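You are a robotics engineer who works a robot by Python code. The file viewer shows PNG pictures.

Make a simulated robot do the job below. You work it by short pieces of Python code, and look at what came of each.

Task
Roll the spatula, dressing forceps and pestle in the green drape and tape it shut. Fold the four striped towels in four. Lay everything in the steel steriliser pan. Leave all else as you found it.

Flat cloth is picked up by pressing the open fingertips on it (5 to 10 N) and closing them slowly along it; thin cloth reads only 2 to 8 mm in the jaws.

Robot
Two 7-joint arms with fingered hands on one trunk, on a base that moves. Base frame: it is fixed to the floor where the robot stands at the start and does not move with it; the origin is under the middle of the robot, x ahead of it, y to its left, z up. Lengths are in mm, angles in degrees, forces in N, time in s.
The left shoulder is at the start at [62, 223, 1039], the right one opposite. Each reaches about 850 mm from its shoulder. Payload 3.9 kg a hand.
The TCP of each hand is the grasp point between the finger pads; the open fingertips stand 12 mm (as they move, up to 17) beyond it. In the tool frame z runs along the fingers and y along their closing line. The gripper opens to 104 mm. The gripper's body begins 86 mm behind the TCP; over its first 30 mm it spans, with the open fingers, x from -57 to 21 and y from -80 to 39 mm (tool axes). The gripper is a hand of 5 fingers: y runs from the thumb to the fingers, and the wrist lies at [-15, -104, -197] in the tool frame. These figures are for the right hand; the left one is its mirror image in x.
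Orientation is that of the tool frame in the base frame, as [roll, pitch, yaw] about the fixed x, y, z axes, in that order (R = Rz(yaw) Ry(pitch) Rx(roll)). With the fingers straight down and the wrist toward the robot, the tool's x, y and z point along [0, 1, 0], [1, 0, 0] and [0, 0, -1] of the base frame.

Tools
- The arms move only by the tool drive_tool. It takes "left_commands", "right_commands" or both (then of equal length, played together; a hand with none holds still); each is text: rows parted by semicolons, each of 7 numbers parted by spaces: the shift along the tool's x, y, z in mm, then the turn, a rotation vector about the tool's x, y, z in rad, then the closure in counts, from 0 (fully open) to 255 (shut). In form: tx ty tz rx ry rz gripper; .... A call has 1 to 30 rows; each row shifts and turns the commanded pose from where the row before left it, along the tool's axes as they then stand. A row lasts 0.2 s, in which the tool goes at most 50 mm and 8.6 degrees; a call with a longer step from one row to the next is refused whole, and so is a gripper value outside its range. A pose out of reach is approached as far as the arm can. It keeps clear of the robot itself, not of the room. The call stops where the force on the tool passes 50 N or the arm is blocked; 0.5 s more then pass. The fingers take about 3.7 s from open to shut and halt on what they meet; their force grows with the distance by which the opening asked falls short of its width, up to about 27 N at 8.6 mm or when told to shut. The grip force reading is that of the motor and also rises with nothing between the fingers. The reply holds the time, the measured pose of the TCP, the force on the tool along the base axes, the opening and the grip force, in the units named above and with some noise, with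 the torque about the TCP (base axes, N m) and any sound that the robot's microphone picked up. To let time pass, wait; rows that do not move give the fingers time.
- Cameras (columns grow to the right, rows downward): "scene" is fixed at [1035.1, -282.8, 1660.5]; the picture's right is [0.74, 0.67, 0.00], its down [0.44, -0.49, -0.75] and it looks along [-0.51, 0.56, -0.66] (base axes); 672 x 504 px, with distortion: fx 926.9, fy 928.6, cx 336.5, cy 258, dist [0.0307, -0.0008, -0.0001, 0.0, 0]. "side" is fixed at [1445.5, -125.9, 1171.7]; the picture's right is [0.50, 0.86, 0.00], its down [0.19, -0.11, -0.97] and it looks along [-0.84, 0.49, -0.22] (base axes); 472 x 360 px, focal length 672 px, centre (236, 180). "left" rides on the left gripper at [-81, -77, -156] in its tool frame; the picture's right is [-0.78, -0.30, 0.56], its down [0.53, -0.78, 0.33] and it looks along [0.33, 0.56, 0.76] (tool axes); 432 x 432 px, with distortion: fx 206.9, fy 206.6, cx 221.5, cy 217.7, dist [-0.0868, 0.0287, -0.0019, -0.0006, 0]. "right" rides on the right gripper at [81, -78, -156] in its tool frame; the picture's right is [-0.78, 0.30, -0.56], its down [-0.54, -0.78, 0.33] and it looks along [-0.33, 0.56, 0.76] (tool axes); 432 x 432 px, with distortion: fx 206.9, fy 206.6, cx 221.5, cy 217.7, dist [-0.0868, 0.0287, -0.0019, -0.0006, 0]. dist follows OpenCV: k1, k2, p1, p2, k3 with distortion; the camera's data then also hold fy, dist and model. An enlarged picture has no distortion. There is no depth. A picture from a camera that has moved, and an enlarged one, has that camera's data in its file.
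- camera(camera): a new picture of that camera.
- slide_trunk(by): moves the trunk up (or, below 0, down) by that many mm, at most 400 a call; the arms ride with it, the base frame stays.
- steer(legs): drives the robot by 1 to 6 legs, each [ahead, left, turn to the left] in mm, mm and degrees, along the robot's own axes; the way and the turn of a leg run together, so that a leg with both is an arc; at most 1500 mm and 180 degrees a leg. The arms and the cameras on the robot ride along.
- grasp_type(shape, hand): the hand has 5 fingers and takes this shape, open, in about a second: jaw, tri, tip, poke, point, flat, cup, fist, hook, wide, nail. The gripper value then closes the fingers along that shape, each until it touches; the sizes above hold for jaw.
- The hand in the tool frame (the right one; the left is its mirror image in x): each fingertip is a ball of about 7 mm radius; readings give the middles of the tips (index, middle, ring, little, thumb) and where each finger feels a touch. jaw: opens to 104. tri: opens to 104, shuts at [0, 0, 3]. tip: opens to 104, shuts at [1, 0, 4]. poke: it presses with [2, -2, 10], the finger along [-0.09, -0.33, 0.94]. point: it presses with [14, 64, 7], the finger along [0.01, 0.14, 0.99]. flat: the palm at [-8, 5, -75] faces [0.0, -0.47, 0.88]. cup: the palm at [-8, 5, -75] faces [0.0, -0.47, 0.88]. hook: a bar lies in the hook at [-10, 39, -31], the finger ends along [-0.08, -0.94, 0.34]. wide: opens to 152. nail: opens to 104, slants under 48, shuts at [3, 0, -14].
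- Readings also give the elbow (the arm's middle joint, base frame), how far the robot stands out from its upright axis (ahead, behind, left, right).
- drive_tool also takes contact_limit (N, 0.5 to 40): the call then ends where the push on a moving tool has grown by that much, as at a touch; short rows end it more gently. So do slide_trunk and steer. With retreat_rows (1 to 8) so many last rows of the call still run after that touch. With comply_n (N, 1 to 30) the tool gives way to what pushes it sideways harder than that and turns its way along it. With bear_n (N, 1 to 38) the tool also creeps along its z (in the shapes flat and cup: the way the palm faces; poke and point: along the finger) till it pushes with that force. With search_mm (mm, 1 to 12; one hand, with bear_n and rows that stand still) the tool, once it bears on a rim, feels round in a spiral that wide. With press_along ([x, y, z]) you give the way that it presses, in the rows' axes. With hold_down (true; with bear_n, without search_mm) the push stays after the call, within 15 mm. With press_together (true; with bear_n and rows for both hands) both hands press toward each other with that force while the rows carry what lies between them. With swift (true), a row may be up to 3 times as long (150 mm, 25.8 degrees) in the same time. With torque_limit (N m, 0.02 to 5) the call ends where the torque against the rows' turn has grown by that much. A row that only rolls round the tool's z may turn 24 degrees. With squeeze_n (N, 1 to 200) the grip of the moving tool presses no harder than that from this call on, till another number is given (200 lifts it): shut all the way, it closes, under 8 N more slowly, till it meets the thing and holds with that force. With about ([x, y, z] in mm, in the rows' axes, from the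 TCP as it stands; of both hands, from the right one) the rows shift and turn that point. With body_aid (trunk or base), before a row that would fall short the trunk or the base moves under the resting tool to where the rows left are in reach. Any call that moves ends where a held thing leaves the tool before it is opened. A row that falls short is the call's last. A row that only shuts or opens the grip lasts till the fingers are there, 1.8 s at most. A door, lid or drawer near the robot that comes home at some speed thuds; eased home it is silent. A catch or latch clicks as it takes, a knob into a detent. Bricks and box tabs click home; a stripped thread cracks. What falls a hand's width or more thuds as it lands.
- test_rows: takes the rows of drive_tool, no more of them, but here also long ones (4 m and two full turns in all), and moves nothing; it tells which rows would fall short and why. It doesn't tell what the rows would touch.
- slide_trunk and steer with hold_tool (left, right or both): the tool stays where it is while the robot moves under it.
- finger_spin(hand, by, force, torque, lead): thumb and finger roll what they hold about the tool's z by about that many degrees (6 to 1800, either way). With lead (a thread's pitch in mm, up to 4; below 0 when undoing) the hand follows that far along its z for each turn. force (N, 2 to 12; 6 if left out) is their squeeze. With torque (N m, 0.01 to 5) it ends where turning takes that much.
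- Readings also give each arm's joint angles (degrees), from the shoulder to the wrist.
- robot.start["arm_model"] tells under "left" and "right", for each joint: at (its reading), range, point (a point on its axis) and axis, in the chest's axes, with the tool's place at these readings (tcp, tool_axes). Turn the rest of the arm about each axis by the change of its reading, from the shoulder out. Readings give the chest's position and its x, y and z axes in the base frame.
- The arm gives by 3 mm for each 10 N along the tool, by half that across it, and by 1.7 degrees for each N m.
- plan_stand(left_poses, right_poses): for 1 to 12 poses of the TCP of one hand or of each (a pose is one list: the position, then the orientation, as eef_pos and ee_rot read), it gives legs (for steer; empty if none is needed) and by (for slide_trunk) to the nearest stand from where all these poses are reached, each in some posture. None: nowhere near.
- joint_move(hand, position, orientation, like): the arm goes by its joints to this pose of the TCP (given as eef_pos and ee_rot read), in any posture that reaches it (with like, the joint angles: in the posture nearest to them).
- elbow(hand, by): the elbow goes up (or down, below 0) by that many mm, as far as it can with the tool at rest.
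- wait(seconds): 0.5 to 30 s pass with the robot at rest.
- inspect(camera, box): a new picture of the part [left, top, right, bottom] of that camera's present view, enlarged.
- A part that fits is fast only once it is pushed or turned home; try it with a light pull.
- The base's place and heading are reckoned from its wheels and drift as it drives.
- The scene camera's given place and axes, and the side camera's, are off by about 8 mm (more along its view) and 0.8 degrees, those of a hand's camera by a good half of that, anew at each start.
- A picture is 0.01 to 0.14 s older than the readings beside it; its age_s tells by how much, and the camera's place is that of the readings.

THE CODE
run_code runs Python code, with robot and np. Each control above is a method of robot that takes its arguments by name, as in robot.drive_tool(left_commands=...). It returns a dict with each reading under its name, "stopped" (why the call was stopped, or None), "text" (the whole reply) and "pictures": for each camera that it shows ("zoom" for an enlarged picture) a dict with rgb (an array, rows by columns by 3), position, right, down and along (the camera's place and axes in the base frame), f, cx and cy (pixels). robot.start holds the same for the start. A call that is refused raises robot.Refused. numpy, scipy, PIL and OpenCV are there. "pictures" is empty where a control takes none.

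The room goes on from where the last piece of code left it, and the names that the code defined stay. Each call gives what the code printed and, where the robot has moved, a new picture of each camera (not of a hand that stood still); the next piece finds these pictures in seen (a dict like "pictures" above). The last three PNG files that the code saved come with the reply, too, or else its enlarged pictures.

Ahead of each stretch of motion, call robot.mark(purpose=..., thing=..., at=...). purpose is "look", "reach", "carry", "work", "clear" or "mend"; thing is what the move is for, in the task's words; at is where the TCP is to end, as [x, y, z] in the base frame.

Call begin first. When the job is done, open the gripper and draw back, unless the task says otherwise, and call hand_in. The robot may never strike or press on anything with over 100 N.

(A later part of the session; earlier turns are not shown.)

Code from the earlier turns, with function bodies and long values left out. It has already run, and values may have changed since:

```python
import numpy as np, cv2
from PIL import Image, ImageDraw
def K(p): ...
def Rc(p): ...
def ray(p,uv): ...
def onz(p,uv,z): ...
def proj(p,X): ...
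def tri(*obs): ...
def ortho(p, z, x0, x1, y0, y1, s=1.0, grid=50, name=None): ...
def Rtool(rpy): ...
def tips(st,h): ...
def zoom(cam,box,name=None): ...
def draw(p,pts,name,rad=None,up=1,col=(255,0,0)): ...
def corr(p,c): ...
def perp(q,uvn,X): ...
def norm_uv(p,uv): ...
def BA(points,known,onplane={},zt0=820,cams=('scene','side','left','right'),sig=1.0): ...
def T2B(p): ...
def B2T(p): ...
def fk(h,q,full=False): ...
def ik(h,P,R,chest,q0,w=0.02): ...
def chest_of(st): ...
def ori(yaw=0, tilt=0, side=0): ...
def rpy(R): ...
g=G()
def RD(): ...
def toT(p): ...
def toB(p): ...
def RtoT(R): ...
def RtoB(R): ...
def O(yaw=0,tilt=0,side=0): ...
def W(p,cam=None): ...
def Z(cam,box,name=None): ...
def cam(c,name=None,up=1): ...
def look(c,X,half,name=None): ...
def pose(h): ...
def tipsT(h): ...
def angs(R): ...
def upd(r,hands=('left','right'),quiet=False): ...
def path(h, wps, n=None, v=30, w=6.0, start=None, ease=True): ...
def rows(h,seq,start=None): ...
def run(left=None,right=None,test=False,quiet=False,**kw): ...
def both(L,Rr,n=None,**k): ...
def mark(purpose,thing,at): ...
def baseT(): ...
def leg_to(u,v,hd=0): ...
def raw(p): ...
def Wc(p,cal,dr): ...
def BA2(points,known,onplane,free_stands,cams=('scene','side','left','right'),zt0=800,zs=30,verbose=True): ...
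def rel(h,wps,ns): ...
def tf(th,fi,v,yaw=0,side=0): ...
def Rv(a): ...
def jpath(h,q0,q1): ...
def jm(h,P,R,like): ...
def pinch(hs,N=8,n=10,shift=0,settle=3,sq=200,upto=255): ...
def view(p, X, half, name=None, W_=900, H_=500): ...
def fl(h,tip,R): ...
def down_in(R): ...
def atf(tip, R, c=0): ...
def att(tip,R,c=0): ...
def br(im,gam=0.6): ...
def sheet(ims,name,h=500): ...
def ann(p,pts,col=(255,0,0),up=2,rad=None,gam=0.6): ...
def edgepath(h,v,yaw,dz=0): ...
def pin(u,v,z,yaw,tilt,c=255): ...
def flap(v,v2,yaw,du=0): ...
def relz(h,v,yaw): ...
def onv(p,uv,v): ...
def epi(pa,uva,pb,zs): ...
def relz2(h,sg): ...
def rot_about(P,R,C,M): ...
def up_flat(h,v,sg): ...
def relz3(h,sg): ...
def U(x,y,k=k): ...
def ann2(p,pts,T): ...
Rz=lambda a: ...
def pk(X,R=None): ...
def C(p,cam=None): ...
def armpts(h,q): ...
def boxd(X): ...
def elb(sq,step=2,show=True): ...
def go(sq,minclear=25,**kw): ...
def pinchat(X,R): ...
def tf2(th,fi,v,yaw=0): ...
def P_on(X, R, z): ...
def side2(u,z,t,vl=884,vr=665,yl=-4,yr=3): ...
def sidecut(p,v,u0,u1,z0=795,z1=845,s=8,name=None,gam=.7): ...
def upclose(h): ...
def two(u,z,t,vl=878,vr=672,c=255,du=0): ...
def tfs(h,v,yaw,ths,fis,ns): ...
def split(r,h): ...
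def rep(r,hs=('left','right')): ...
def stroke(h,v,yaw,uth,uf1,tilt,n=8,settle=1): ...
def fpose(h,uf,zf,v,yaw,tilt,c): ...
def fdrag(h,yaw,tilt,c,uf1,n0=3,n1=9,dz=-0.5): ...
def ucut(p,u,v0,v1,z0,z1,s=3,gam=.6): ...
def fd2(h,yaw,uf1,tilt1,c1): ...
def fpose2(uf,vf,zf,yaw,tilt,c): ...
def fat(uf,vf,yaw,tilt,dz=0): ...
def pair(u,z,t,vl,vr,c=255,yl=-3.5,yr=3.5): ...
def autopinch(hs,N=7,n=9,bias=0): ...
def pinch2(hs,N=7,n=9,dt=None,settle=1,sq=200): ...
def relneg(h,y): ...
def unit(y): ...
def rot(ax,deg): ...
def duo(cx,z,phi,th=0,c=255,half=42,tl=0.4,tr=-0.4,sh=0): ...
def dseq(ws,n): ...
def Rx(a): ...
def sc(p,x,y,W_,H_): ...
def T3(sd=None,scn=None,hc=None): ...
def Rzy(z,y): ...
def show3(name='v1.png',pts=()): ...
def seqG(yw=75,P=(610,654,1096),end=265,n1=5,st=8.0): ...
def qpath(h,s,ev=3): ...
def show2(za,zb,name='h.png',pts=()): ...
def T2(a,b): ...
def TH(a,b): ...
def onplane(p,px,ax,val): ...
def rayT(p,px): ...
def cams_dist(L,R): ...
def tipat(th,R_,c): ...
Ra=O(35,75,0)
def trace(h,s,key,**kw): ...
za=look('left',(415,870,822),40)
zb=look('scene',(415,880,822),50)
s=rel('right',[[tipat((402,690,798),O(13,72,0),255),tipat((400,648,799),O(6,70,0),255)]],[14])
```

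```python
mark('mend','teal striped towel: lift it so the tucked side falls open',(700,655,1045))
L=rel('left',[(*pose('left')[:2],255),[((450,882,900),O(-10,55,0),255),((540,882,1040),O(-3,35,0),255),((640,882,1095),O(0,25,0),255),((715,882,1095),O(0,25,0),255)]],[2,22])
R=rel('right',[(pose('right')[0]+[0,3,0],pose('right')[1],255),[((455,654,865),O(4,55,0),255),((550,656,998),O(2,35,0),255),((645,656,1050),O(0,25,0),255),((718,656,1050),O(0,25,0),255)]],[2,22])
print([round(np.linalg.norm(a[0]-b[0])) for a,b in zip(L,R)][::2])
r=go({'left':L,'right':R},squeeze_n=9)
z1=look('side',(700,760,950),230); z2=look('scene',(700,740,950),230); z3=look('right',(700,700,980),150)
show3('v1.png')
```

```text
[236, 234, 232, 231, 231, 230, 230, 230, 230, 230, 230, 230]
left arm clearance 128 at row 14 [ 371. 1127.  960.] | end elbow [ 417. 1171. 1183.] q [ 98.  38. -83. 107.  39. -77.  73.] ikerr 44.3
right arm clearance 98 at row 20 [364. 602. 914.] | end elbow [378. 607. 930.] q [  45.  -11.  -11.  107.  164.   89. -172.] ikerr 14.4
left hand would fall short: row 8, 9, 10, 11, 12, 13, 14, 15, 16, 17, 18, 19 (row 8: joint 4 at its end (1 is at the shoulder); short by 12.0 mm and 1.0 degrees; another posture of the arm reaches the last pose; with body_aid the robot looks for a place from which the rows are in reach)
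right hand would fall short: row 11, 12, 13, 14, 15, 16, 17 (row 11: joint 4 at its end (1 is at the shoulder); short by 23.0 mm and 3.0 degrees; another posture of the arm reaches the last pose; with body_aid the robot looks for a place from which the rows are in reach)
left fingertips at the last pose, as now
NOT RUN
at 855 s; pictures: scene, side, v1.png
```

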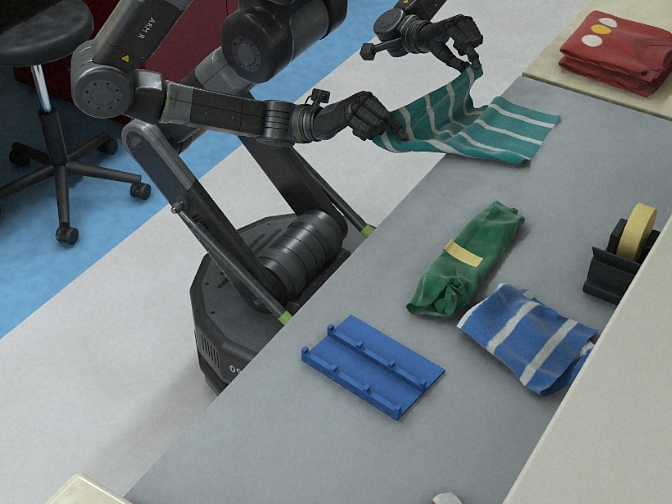

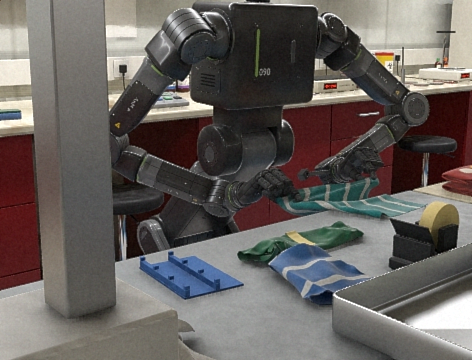

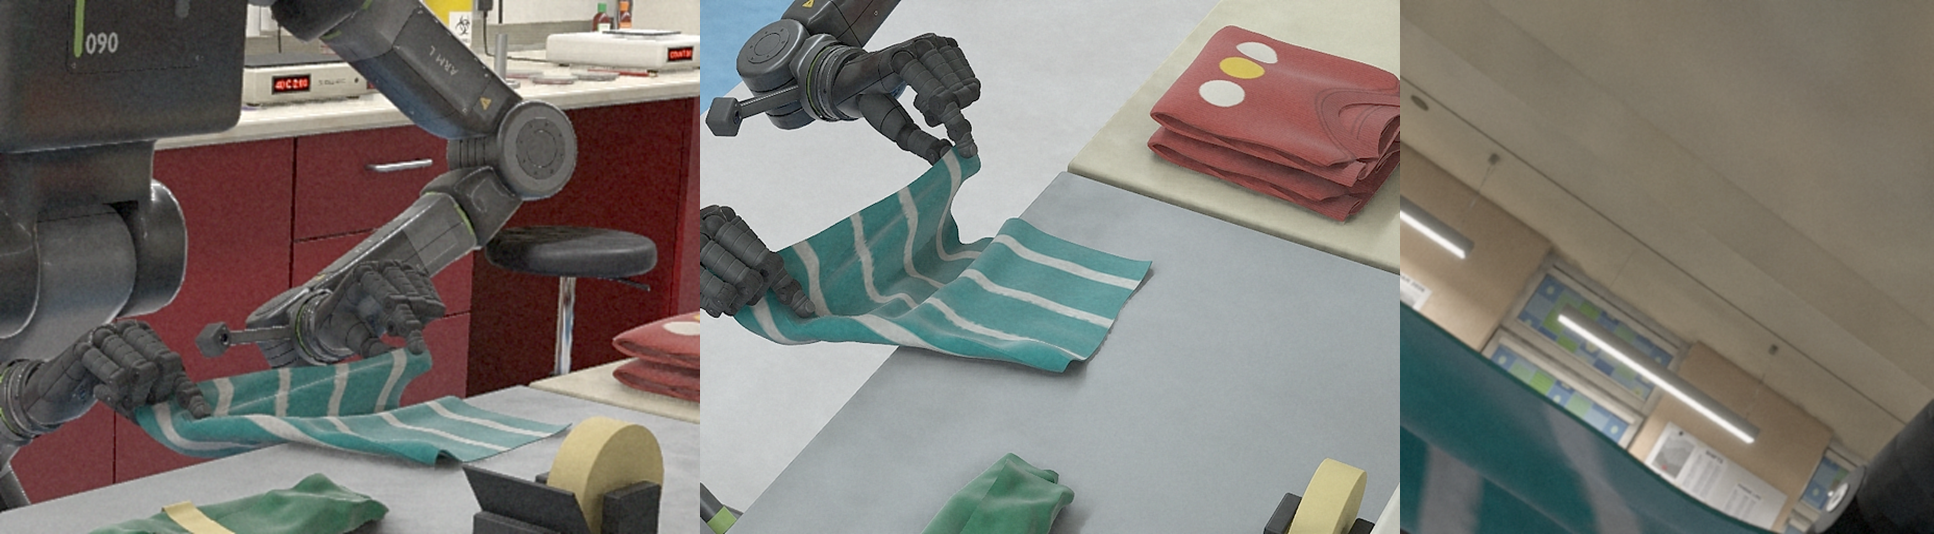

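```python
L=rel('left',[(*pose('left')[:2],255),[((490,882,895),O(-10,60,0),255),((600,882,1000),O(-3,52,0),255),((690,882,1080),O(0,48,0),255),((735,882,1098),O(0,48,0),255)]],[2,22])
R=rel('right',[(pose('right')[0]+[0,3,0],pose('right')[1],255),[((495,654,865),O(4,62,0),255),((618,656,965),O(2,58,0),255),((715,656,1042),O(0,56,0),255),((758,656,1060),O(0,56,0),255)]],[2,22])
print([round(np.linalg.norm(a[0]-b[0])) for a,b in zip(L,R)][::2])
r=go({'left':L,'right':R},squeeze_n=9)
z1=look('side',(730,760,950),230); z2=look('scene',(700,740,950),230); z3=look('right',(730,700,980),150)
show3('v1.png')
```

```text
[236, 234, 232, 231, 231, 230, 230, 230, 230, 230, 230, 230]
left arm clearance 113 at row 20 [ 368. 1097.  938.] | end elbow [ 395. 1115.  982.] q [ 55.  25. -43. 113.  -6. -73.  50.] ikerr 0.0
right arm clearance 124 at row 20 [359. 399. 946.] | end elbow [382. 409. 964.] q [  51.   26.  -49.  107.  158.   62. -117.] ikerr 0.0
t 860.2 stopped: None
  left [ 737.2  883.5 1097.1] ang [-0.1 48.   0.1] F [ 0.6 -2.1  0.4] open 5.0 ff 9.2 q [79, 38, -73, 114, 1, -74, 76]
  right [ 761.1  655.5 1059.6] ang [ 0.  56.1  0.4] F [0.7 3.5 0.8] open 0.0 ff 8.7 q [39, 13, -30, 108, 157, 54, -139]
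   left joints allow a turn about the tool's z of [70.0, -100.0]
   right joints allow a turn about the tool's z of [40.0, -10.0]
   stops so far 1
at 861 s; pictures: scene, right, left, side, v1.png
```

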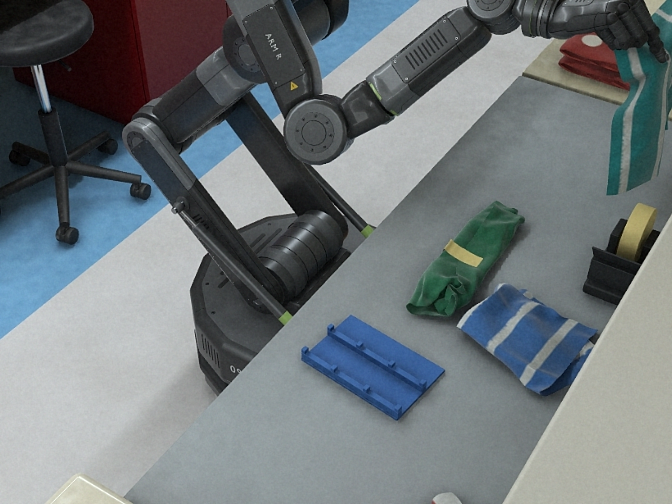

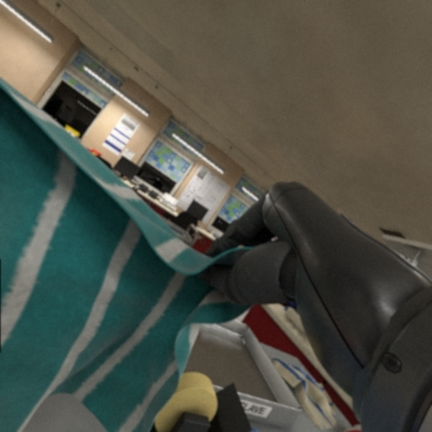

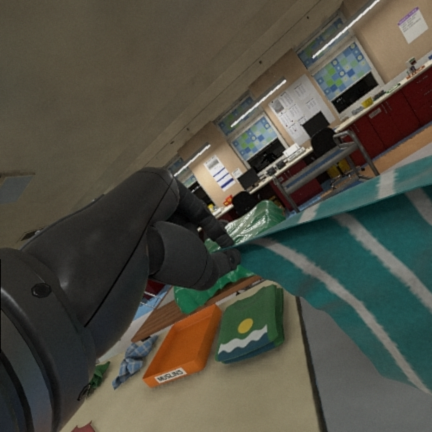

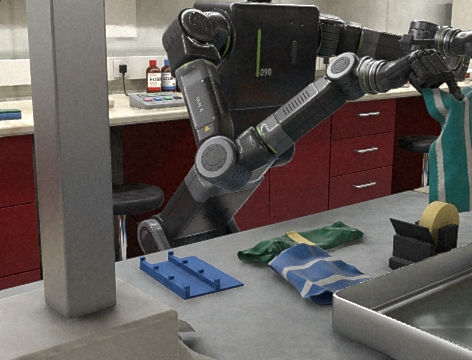

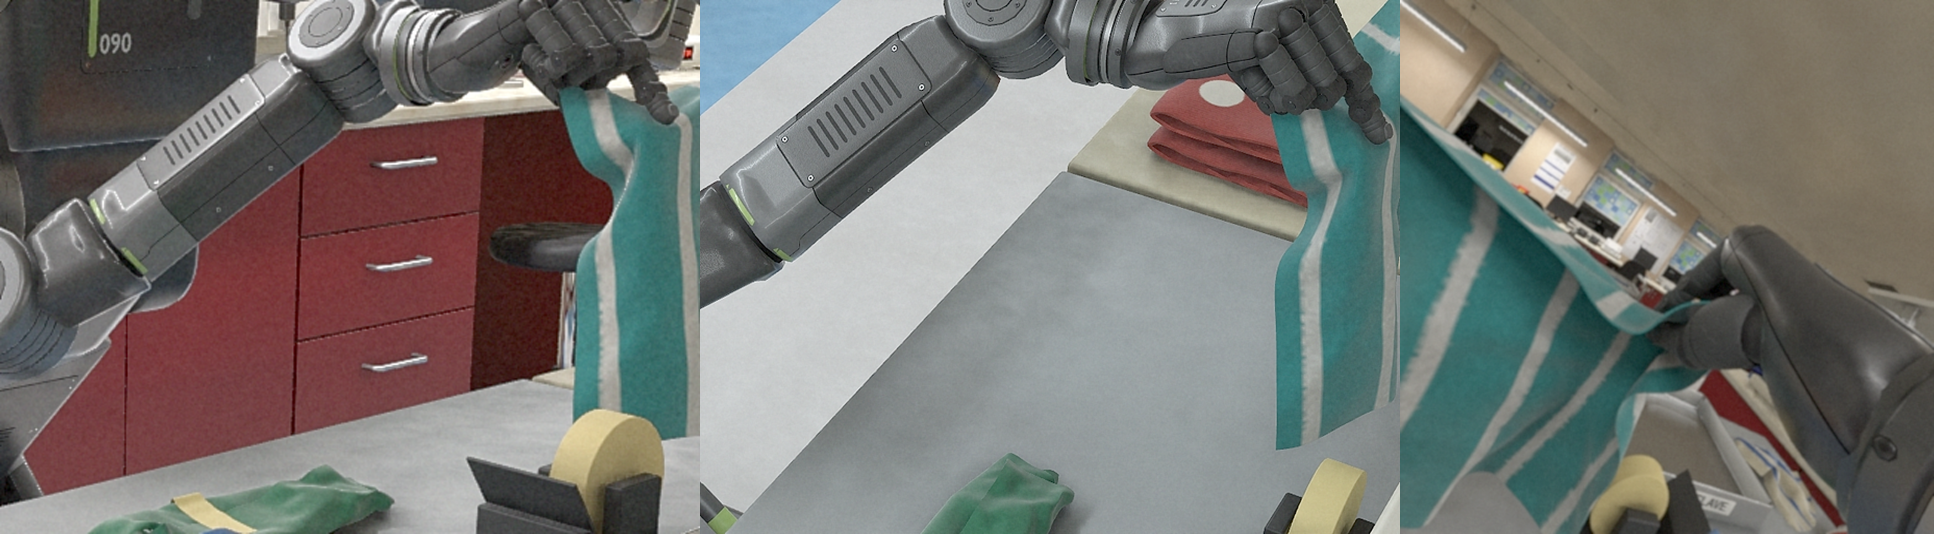

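```python
pl=cam('left'); pr=cam('right')
Image.fromarray(np.hstack([cv2.resize(pl['rgb'],(864,864)),cv2.resize(pr['rgb'],(864,864))])).save('h2.png')
z1=look('side',(740,630,1020),80); z2=look('scene',(740,640,1020),80); z3=look('right',(745,660,1050),70)
show3('v1.png')
print(tipsT('right').round())
```

```text
[[ 766.  661. 1060.]
 [ 711.  646. 1090.]
 [ 704.  629. 1094.]
 [ 700.  618. 1095.]
 [ 759.  659. 1050.]]
at 864 s; pictures: h2.png, v1.png
```

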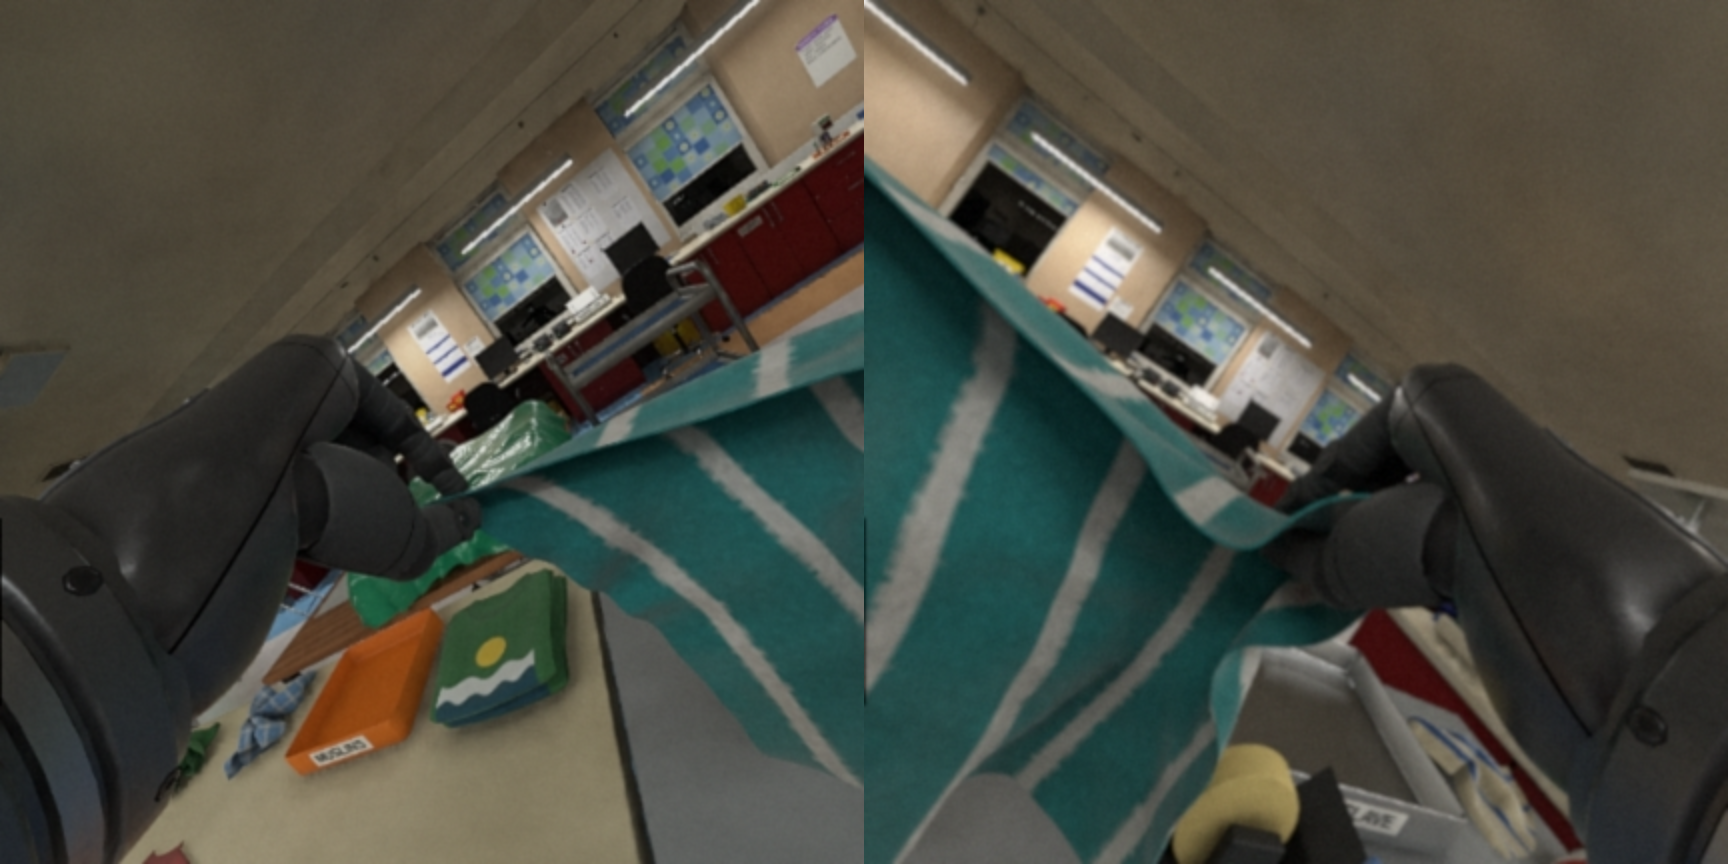

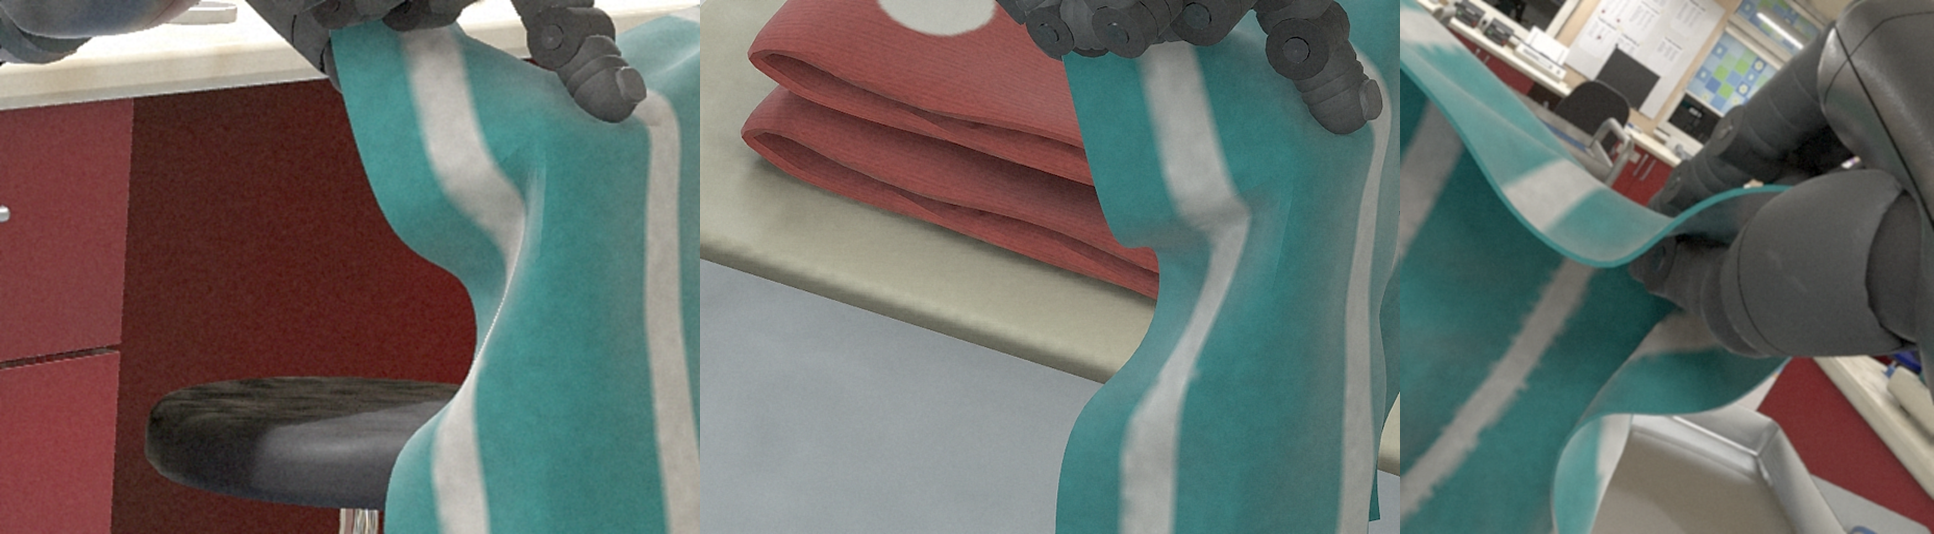

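```python
mark('mend','teal striped towel: lay it out flat',(517,680,820))
L=rel('left',[[((720,883,1050),O(0,52,0),255),((600,883,930),O(0,56,0),255),((500,883,840),O(0,60,0),255),((457,883,814),O(0,62,0),255)]],[21])
R=rel('right',[[((755,668,1005),O(0,56,0),255),((645,676,895),O(0,54,0),255),((555,679,832),O(0,52,0),255),((517,680,820),O(0,50,0),255)]],[21])
print([round(np.linalg.norm(a[0]-b[0])) for a,b in zip(L,R)][::2])
r=go({'left':L,'right':R})
z1=look('side',(540,720,810),160); z2=look('scene',(580,740,810),200); z3=look('right',(480,680,810),100)
show3('v1.png')
p=cam('scene'); im=ortho(p,803,400,820,560,960,2.0,50,'o.png')
```

```text
[231, 223, 221, 220, 219, 217, 215, 214, 213, 212, 212]
left arm clearance 113 at row 2 [ 360. 1106.  932.] | end elbow [ 104. 1163.  883.] q [ -9.  36. -60. 118. -98. -67. 104.] ikerr 0.0
right arm clearance 86 at row 12 [412. 662. 917.] | end elbow [121. 421. 851.] q [  -5.   24.  -50.  121.  107.   55. -100.] ikerr 0.0
t 868.8 stopped: None
  left [454.5 882.3 815. ] ang [ 0.  62.   0.2] F [ 0.3 -0.4  0.4] open 5.0 ff 8.8 q [28, 40, -104, 118, -80, -99, 104]
  right [513.9 680.1 821.5] ang [-0.3 49.8 -0. ] F [1.1 1.3 0.5] open 0.0 ff 9.1 q [-14, 16, -40, 121, 104, 44, -105]
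   left joints allow a turn about the tool's z of [270.0, -130.0]
   right joints allow a turn about the tool's z of [20.0, -70.0]
   stops so far 1
at 871 s; pictures: scene, right, left, side, v1.png, o.png
```

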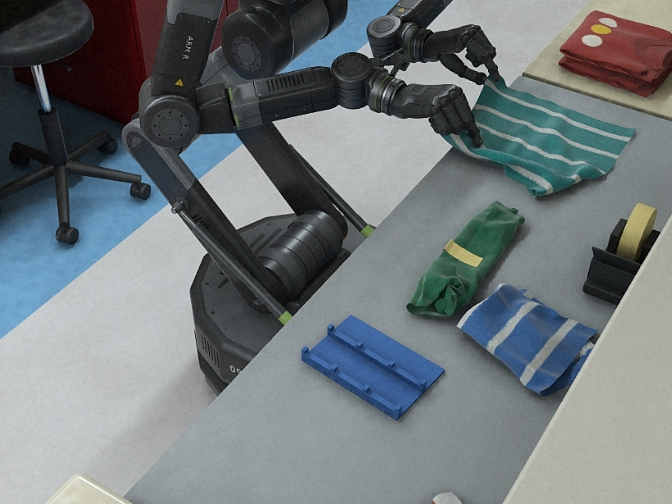

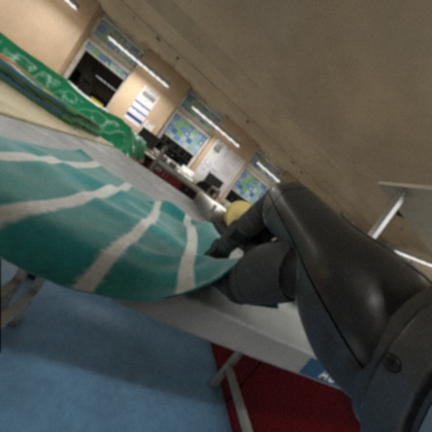

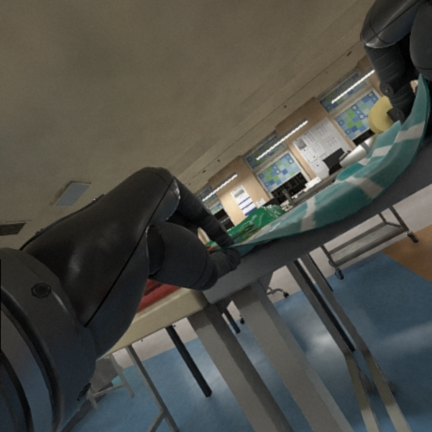

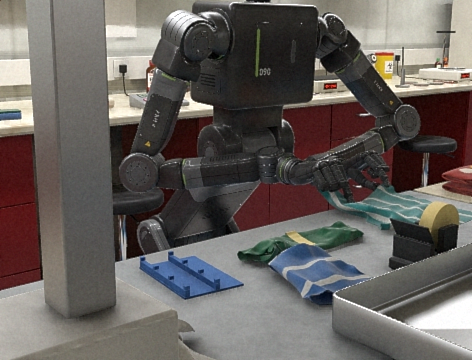

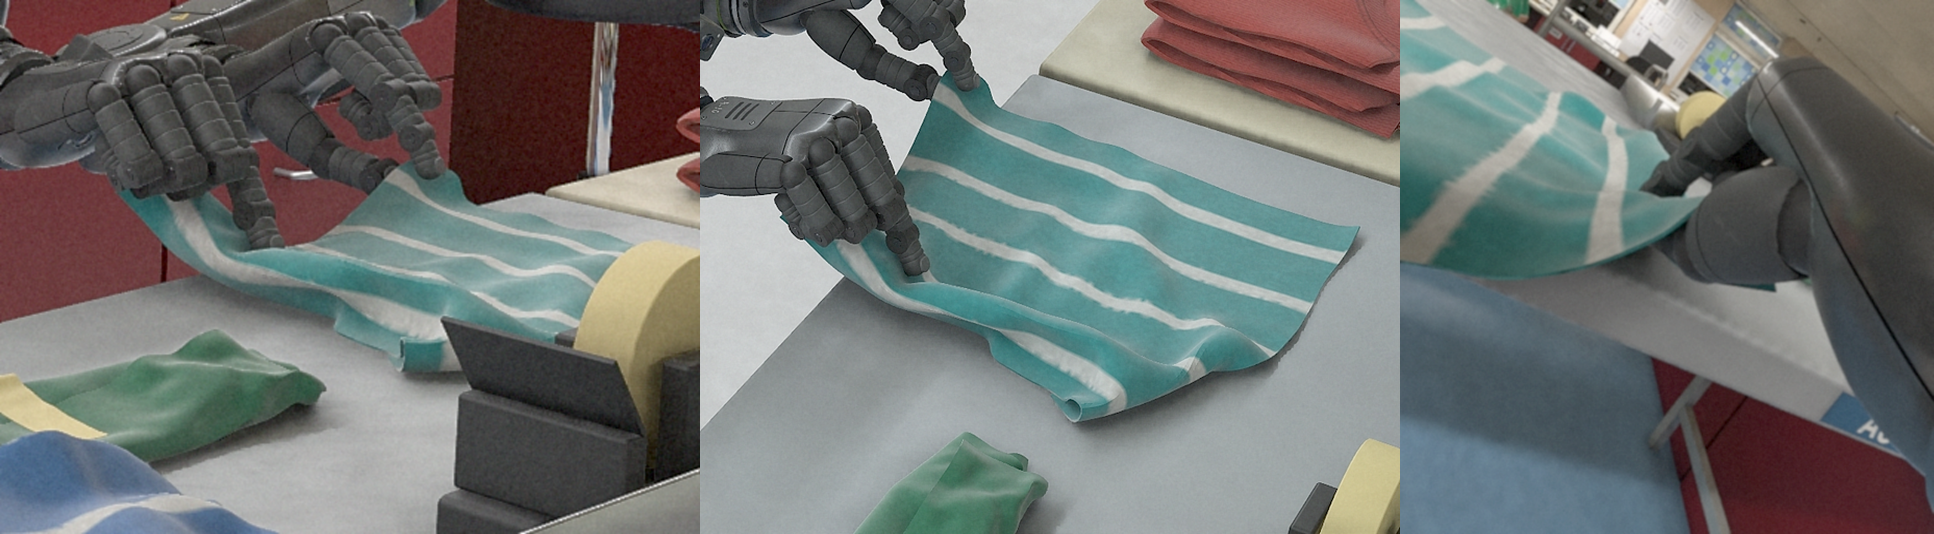

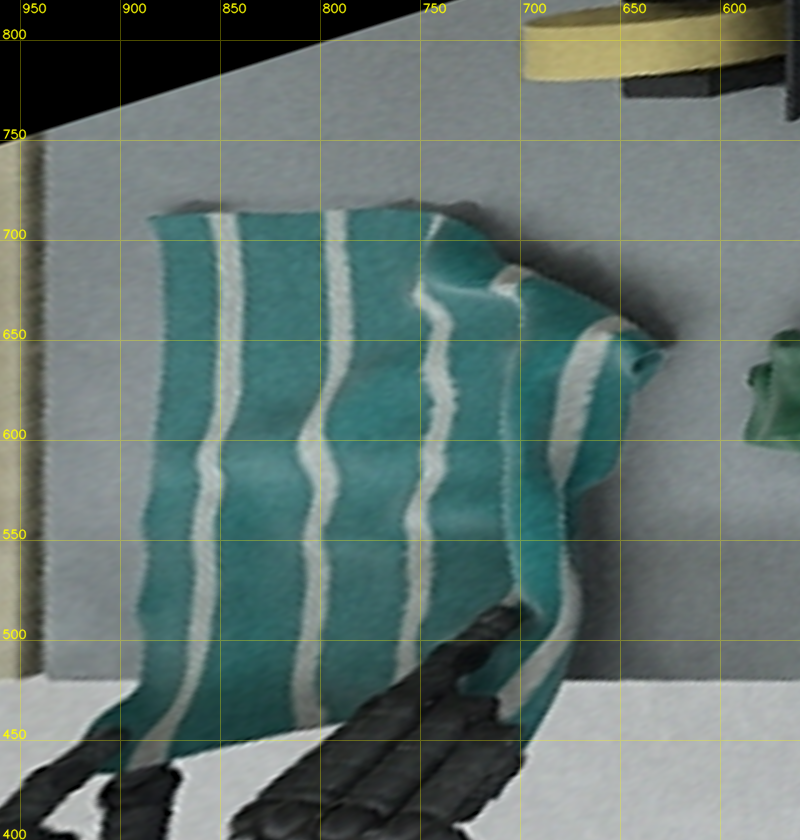

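```python
mark('mend','teal striped towel: slip the right hand out to the corner',(470,650,815))
P,R_=pose('right')
s=rel('right',[(P,R_,228),[((495,668,820),O(0,54,0),228),((472,655,816),O(0,60,0),228)]],[3,8])
r=trace('right',s,None)
z1=look('side',(480,670,810),90); z2=look('scene',(490,680,810),100); z3=look('right',(460,660,810),70)
show3('v1.png')
```

```text
t 874.1 stopped: None
  right [472.5 655.3 815.7] ang [-0.2 60.1  0.2] F [1.2 1.8 0.9] open 12.7 ff 0.1 q [-19, 24, -43, 118, 78, 49, -77]
   right joints allow a turn about the tool's z of [20.0, -80.0]
   stops so far 1
at 875 s; pictures: scene, right, side, v1.png
```

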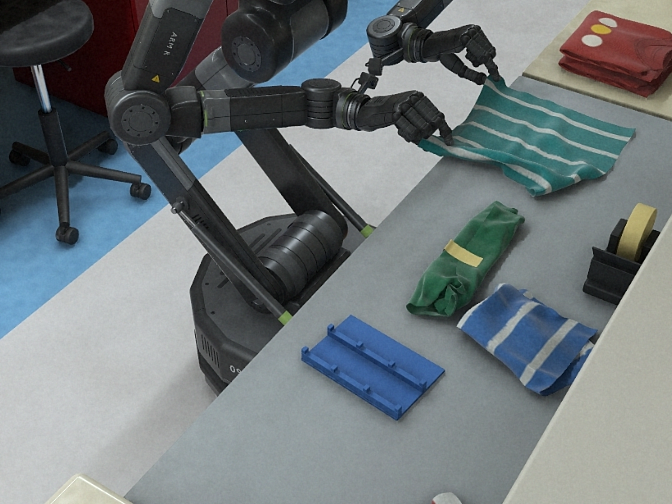

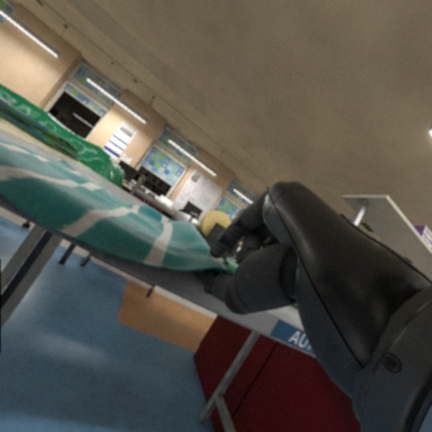

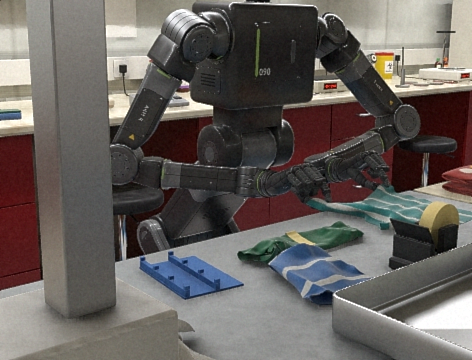

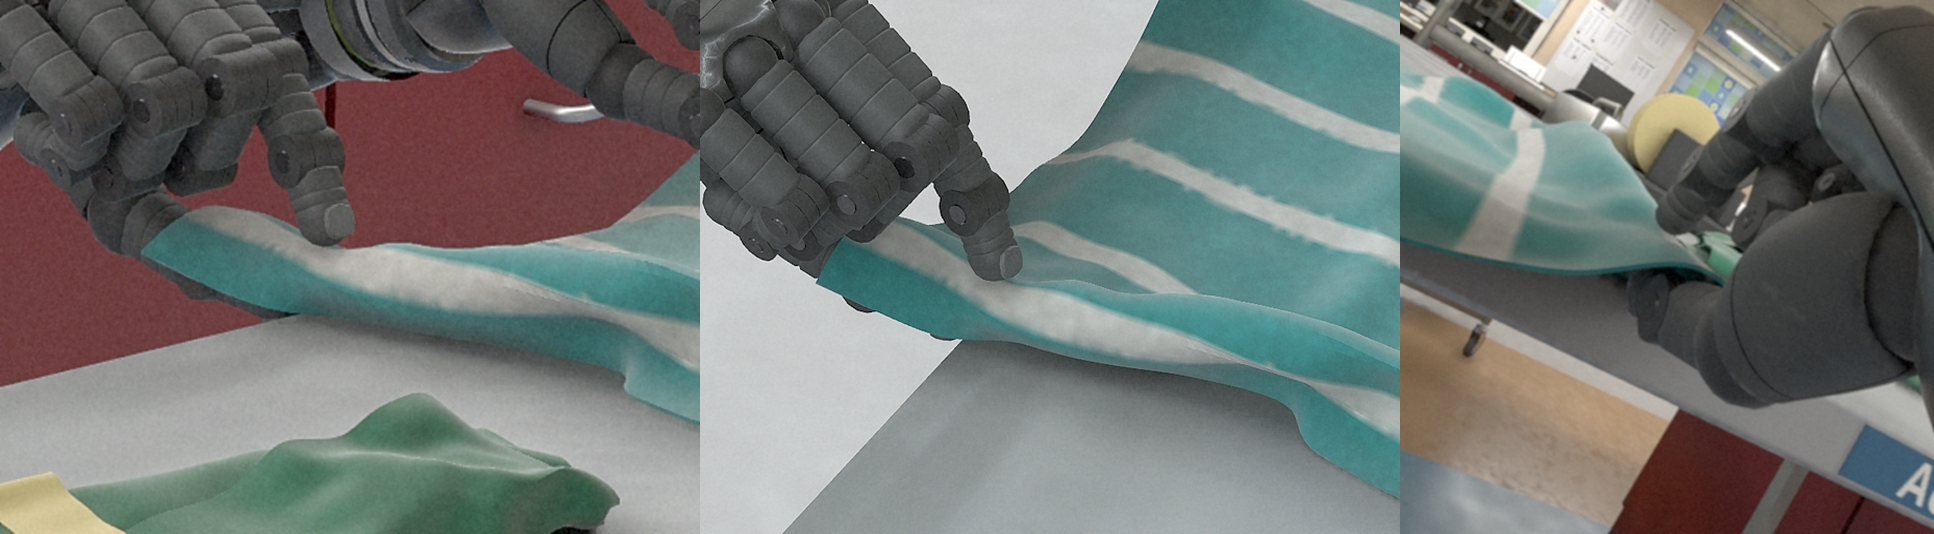

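```python
T3((141,254),(816,283)); T3((290,313),(962,339)); T3((197,210),(880,222))
print(tipsT('right').round()[[0,4]])
```

```text
[436.6 638.2 809.4] [0.3 0.3]
[478.9 648.7 800.5] [0.1 0.1]
[445.4 653.1 822.3] [3.4 3.4]
[[482. 656. 824.]
 [468. 655. 801.]]
at 875 s; pictures: none, as the robot has not moved
```

```python
mark('reach','teal striped towel: near right corner',(455,652,814))
s=rel('right',[((455,652,815),O(0,62,0),228),((455,652,814),O(0,62,0),255),((455,652,814),O(0,62,0),255)],[4,2,2])
r=run(right=s,squeeze_n=9)
z1=look('side',(470,670,810),90); z2=look('scene',(480,680,810),100); z3=look('right',(455,660,810),70)
show3('v1.png')
```

```text
t 879.1 stopped: None
  right [454.9 652.1 814.6] ang [ 0.5 61.9 -0.6] F [1.6 1.7 0.8] open 5.9 ff 8.9 q [-21, 26, -44, 117, 73, 52, -74]
   left_mean force [0.47, -0.18, 0.44]
   right_mean force [1.16, 2.09, 0.88]
   right joints allow a turn about the tool's z of [20.0, -80.0]
   stops so far 1
at 880 s; pictures: scene, right, side, v1.png
```

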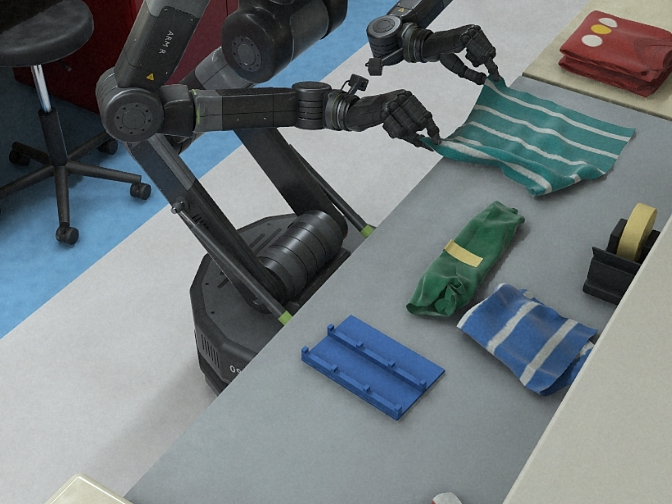

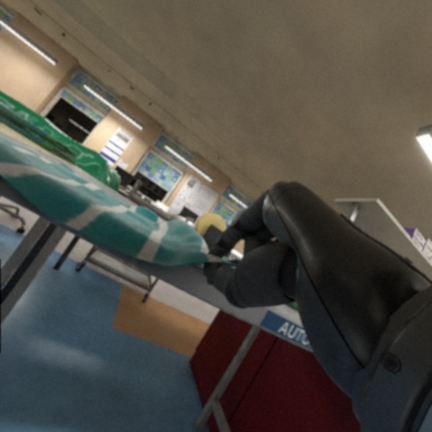

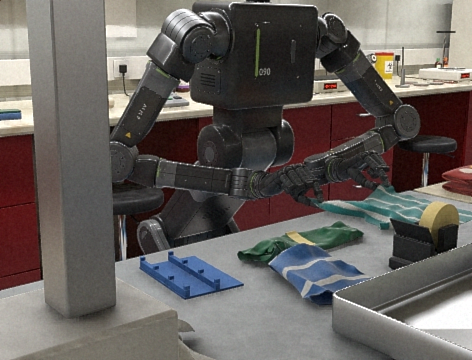

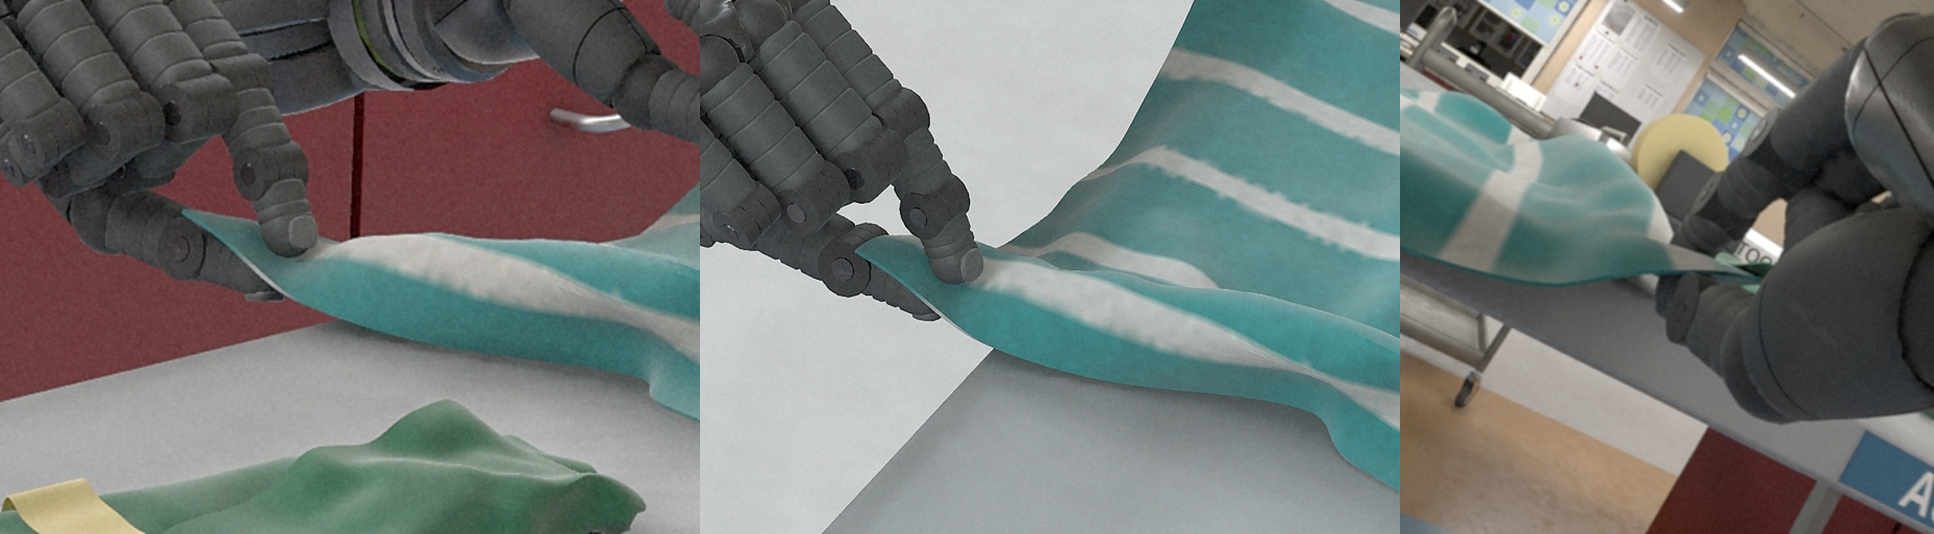

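```python
mark('work','teal striped towel: first fold, lift',(640,763,1092))
def PP(u,z,t,vl=884,vr=644,du=6,dz=-5,c=255): return ((u,vl,z),O(0,t,0),c),((u+du,vr,z+dz),O(0,t,0),c)
def two(wps,ns):
    L=rel('left',[[w[0] for w in seg] for seg in wps],ns); R=rel('right',[[w[1] for w in seg] for seg in wps],ns); return {'left':L,'right':R}
sq=two([[PP(530,890,60,vr=647),PP(610,990,58),PP(648,1060,56),PP(650,1092,56)]],[18])
r=go(sq)
z1=look('side',(650,760,950),230); z2=look('scene',(650,740,950),230); z3=look('right',(660,700,950),170)
show3('v1.png')
```

```text
left arm clearance 117 at row 17 [ 326. 1083.  898.] | end elbow [ 326. 1083.  898.] q [ 34.  19. -33. 132. -21. -72.  39.] ikerr 0.0
right arm clearance 129 at row 17 [352. 387. 947.] | end elbow [352. 387. 947.] q [  45.   30.  -46.  130.  159.   76. -125.] ikerr 0.0
t 885.9 stopped: None
  left [ 650.1  884.7 1091.7] ang [ 0.3 56.2 -0.5] F [ 0.3 -0.2  0.4] open 5.0 ff 9.3 q [69, 42, -72, 132, -15, -85, 78]
  right [ 656.6  643.9 1086.6] ang [-0.1 56.1  0.2] F [1.3 1.7 0.8] open 5.7 ff 9.2 q [32, 17, -31, 131, 158, 69, -143]
   left joints allow a turn about the tool's z of [310.0, -90.0]
   right joints allow a turn about the tool's z of [40.0, 0.0]
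   stops so far 1
at 887 s; pictures: scene, right, left, side, v1.png
```

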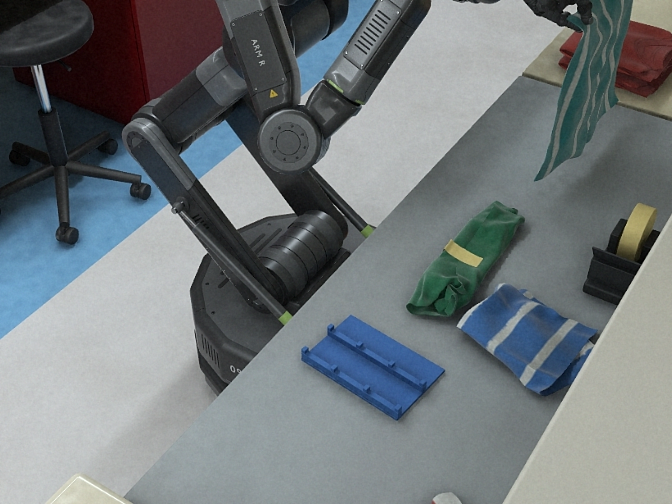

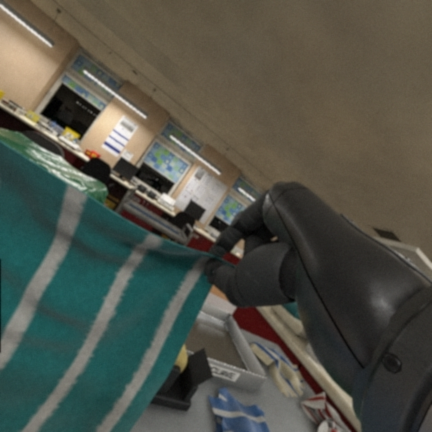

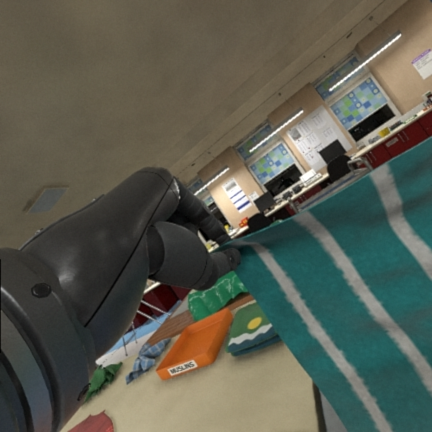

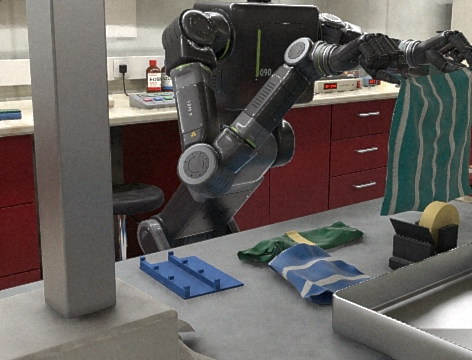

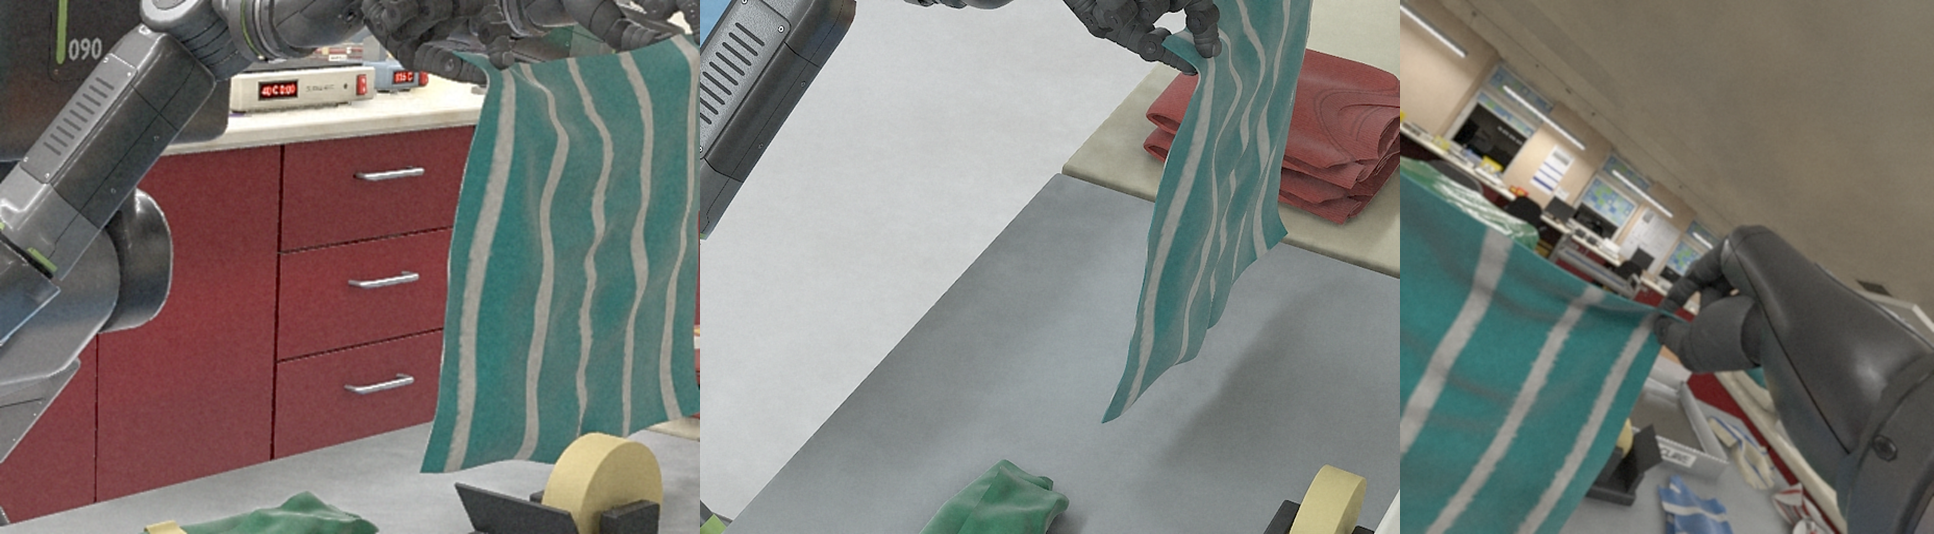

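```python
T3((421,472),(1102,422)); T3((531,457),(1184,359)); T3((675,417),(1262,254))
print(onplane(z2,sc(z2,1288-700,232,700,534),2,825))
```

```text
[653.1 607.9 840.1] [2.6 2.6]
[670.9 699.7 839. ] [4.8 4.8]
[671.7 858.1 837.8] [0.3 0.3]
[672.9 917.3 825. ]
at 887 s; pictures: none, as the robot has not moved
```

```python
mark('work','teal striped towel: first fold, lay the lower half',(750,770,930))
k=dict(vl=892,vr=651)
sq=two([[PP(655,1062,54,**k),PP(695,1043,50,**k),PP(738,1018,46,**k),PP(757,975,44,**k),PP(748,928,44,**k)]],[18])
r=go(sq)
z1=look('side',(700,760,860),180); z2=look('scene',(690,750,850),190); z3=look('right',(680,680,830),130)
show3('v1.png')
p=cam('scene'); im=ortho(p,803,480,860,560,960,2.0,50,'o.png')
```

```text
left arm clearance 112 at row 17 [ 399. 1045.  940.] | end elbow [ 331. 1113.  911.] q [ 37.  25. -43. 103. -21. -55.  59.] ikerr 0.0
right arm clearance 103 at row 10 [355. 451. 912.] | end elbow [350. 411. 926.] q [  42.   26.  -51.  101.  158.   57. -115.] ikerr 0.1
t 892.2 stopped: None
  left [748.2 892.2 927.7] ang [-0.1 43.8  0.1] F [ 0.4 -0.5  0.4] open 5.0 ff 8.7 q [60, 37, -76, 104, -17, -64, 86]
  right [753.5 650.6 922.4] ang [-0.2 44.   0.1] F [0.9 1.3 0.6] open 5.7 ff 9.4 q [30, 14, -31, 101, 157, 50, -135]
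   left joints allow a turn about the tool's z of [340.0, -170.0]
   right joints allow a turn about the tool's z of [40.0, -10.0]
   stops so far 1
at 894 s; pictures: scene, right, left, side, v1.png, o.png
```

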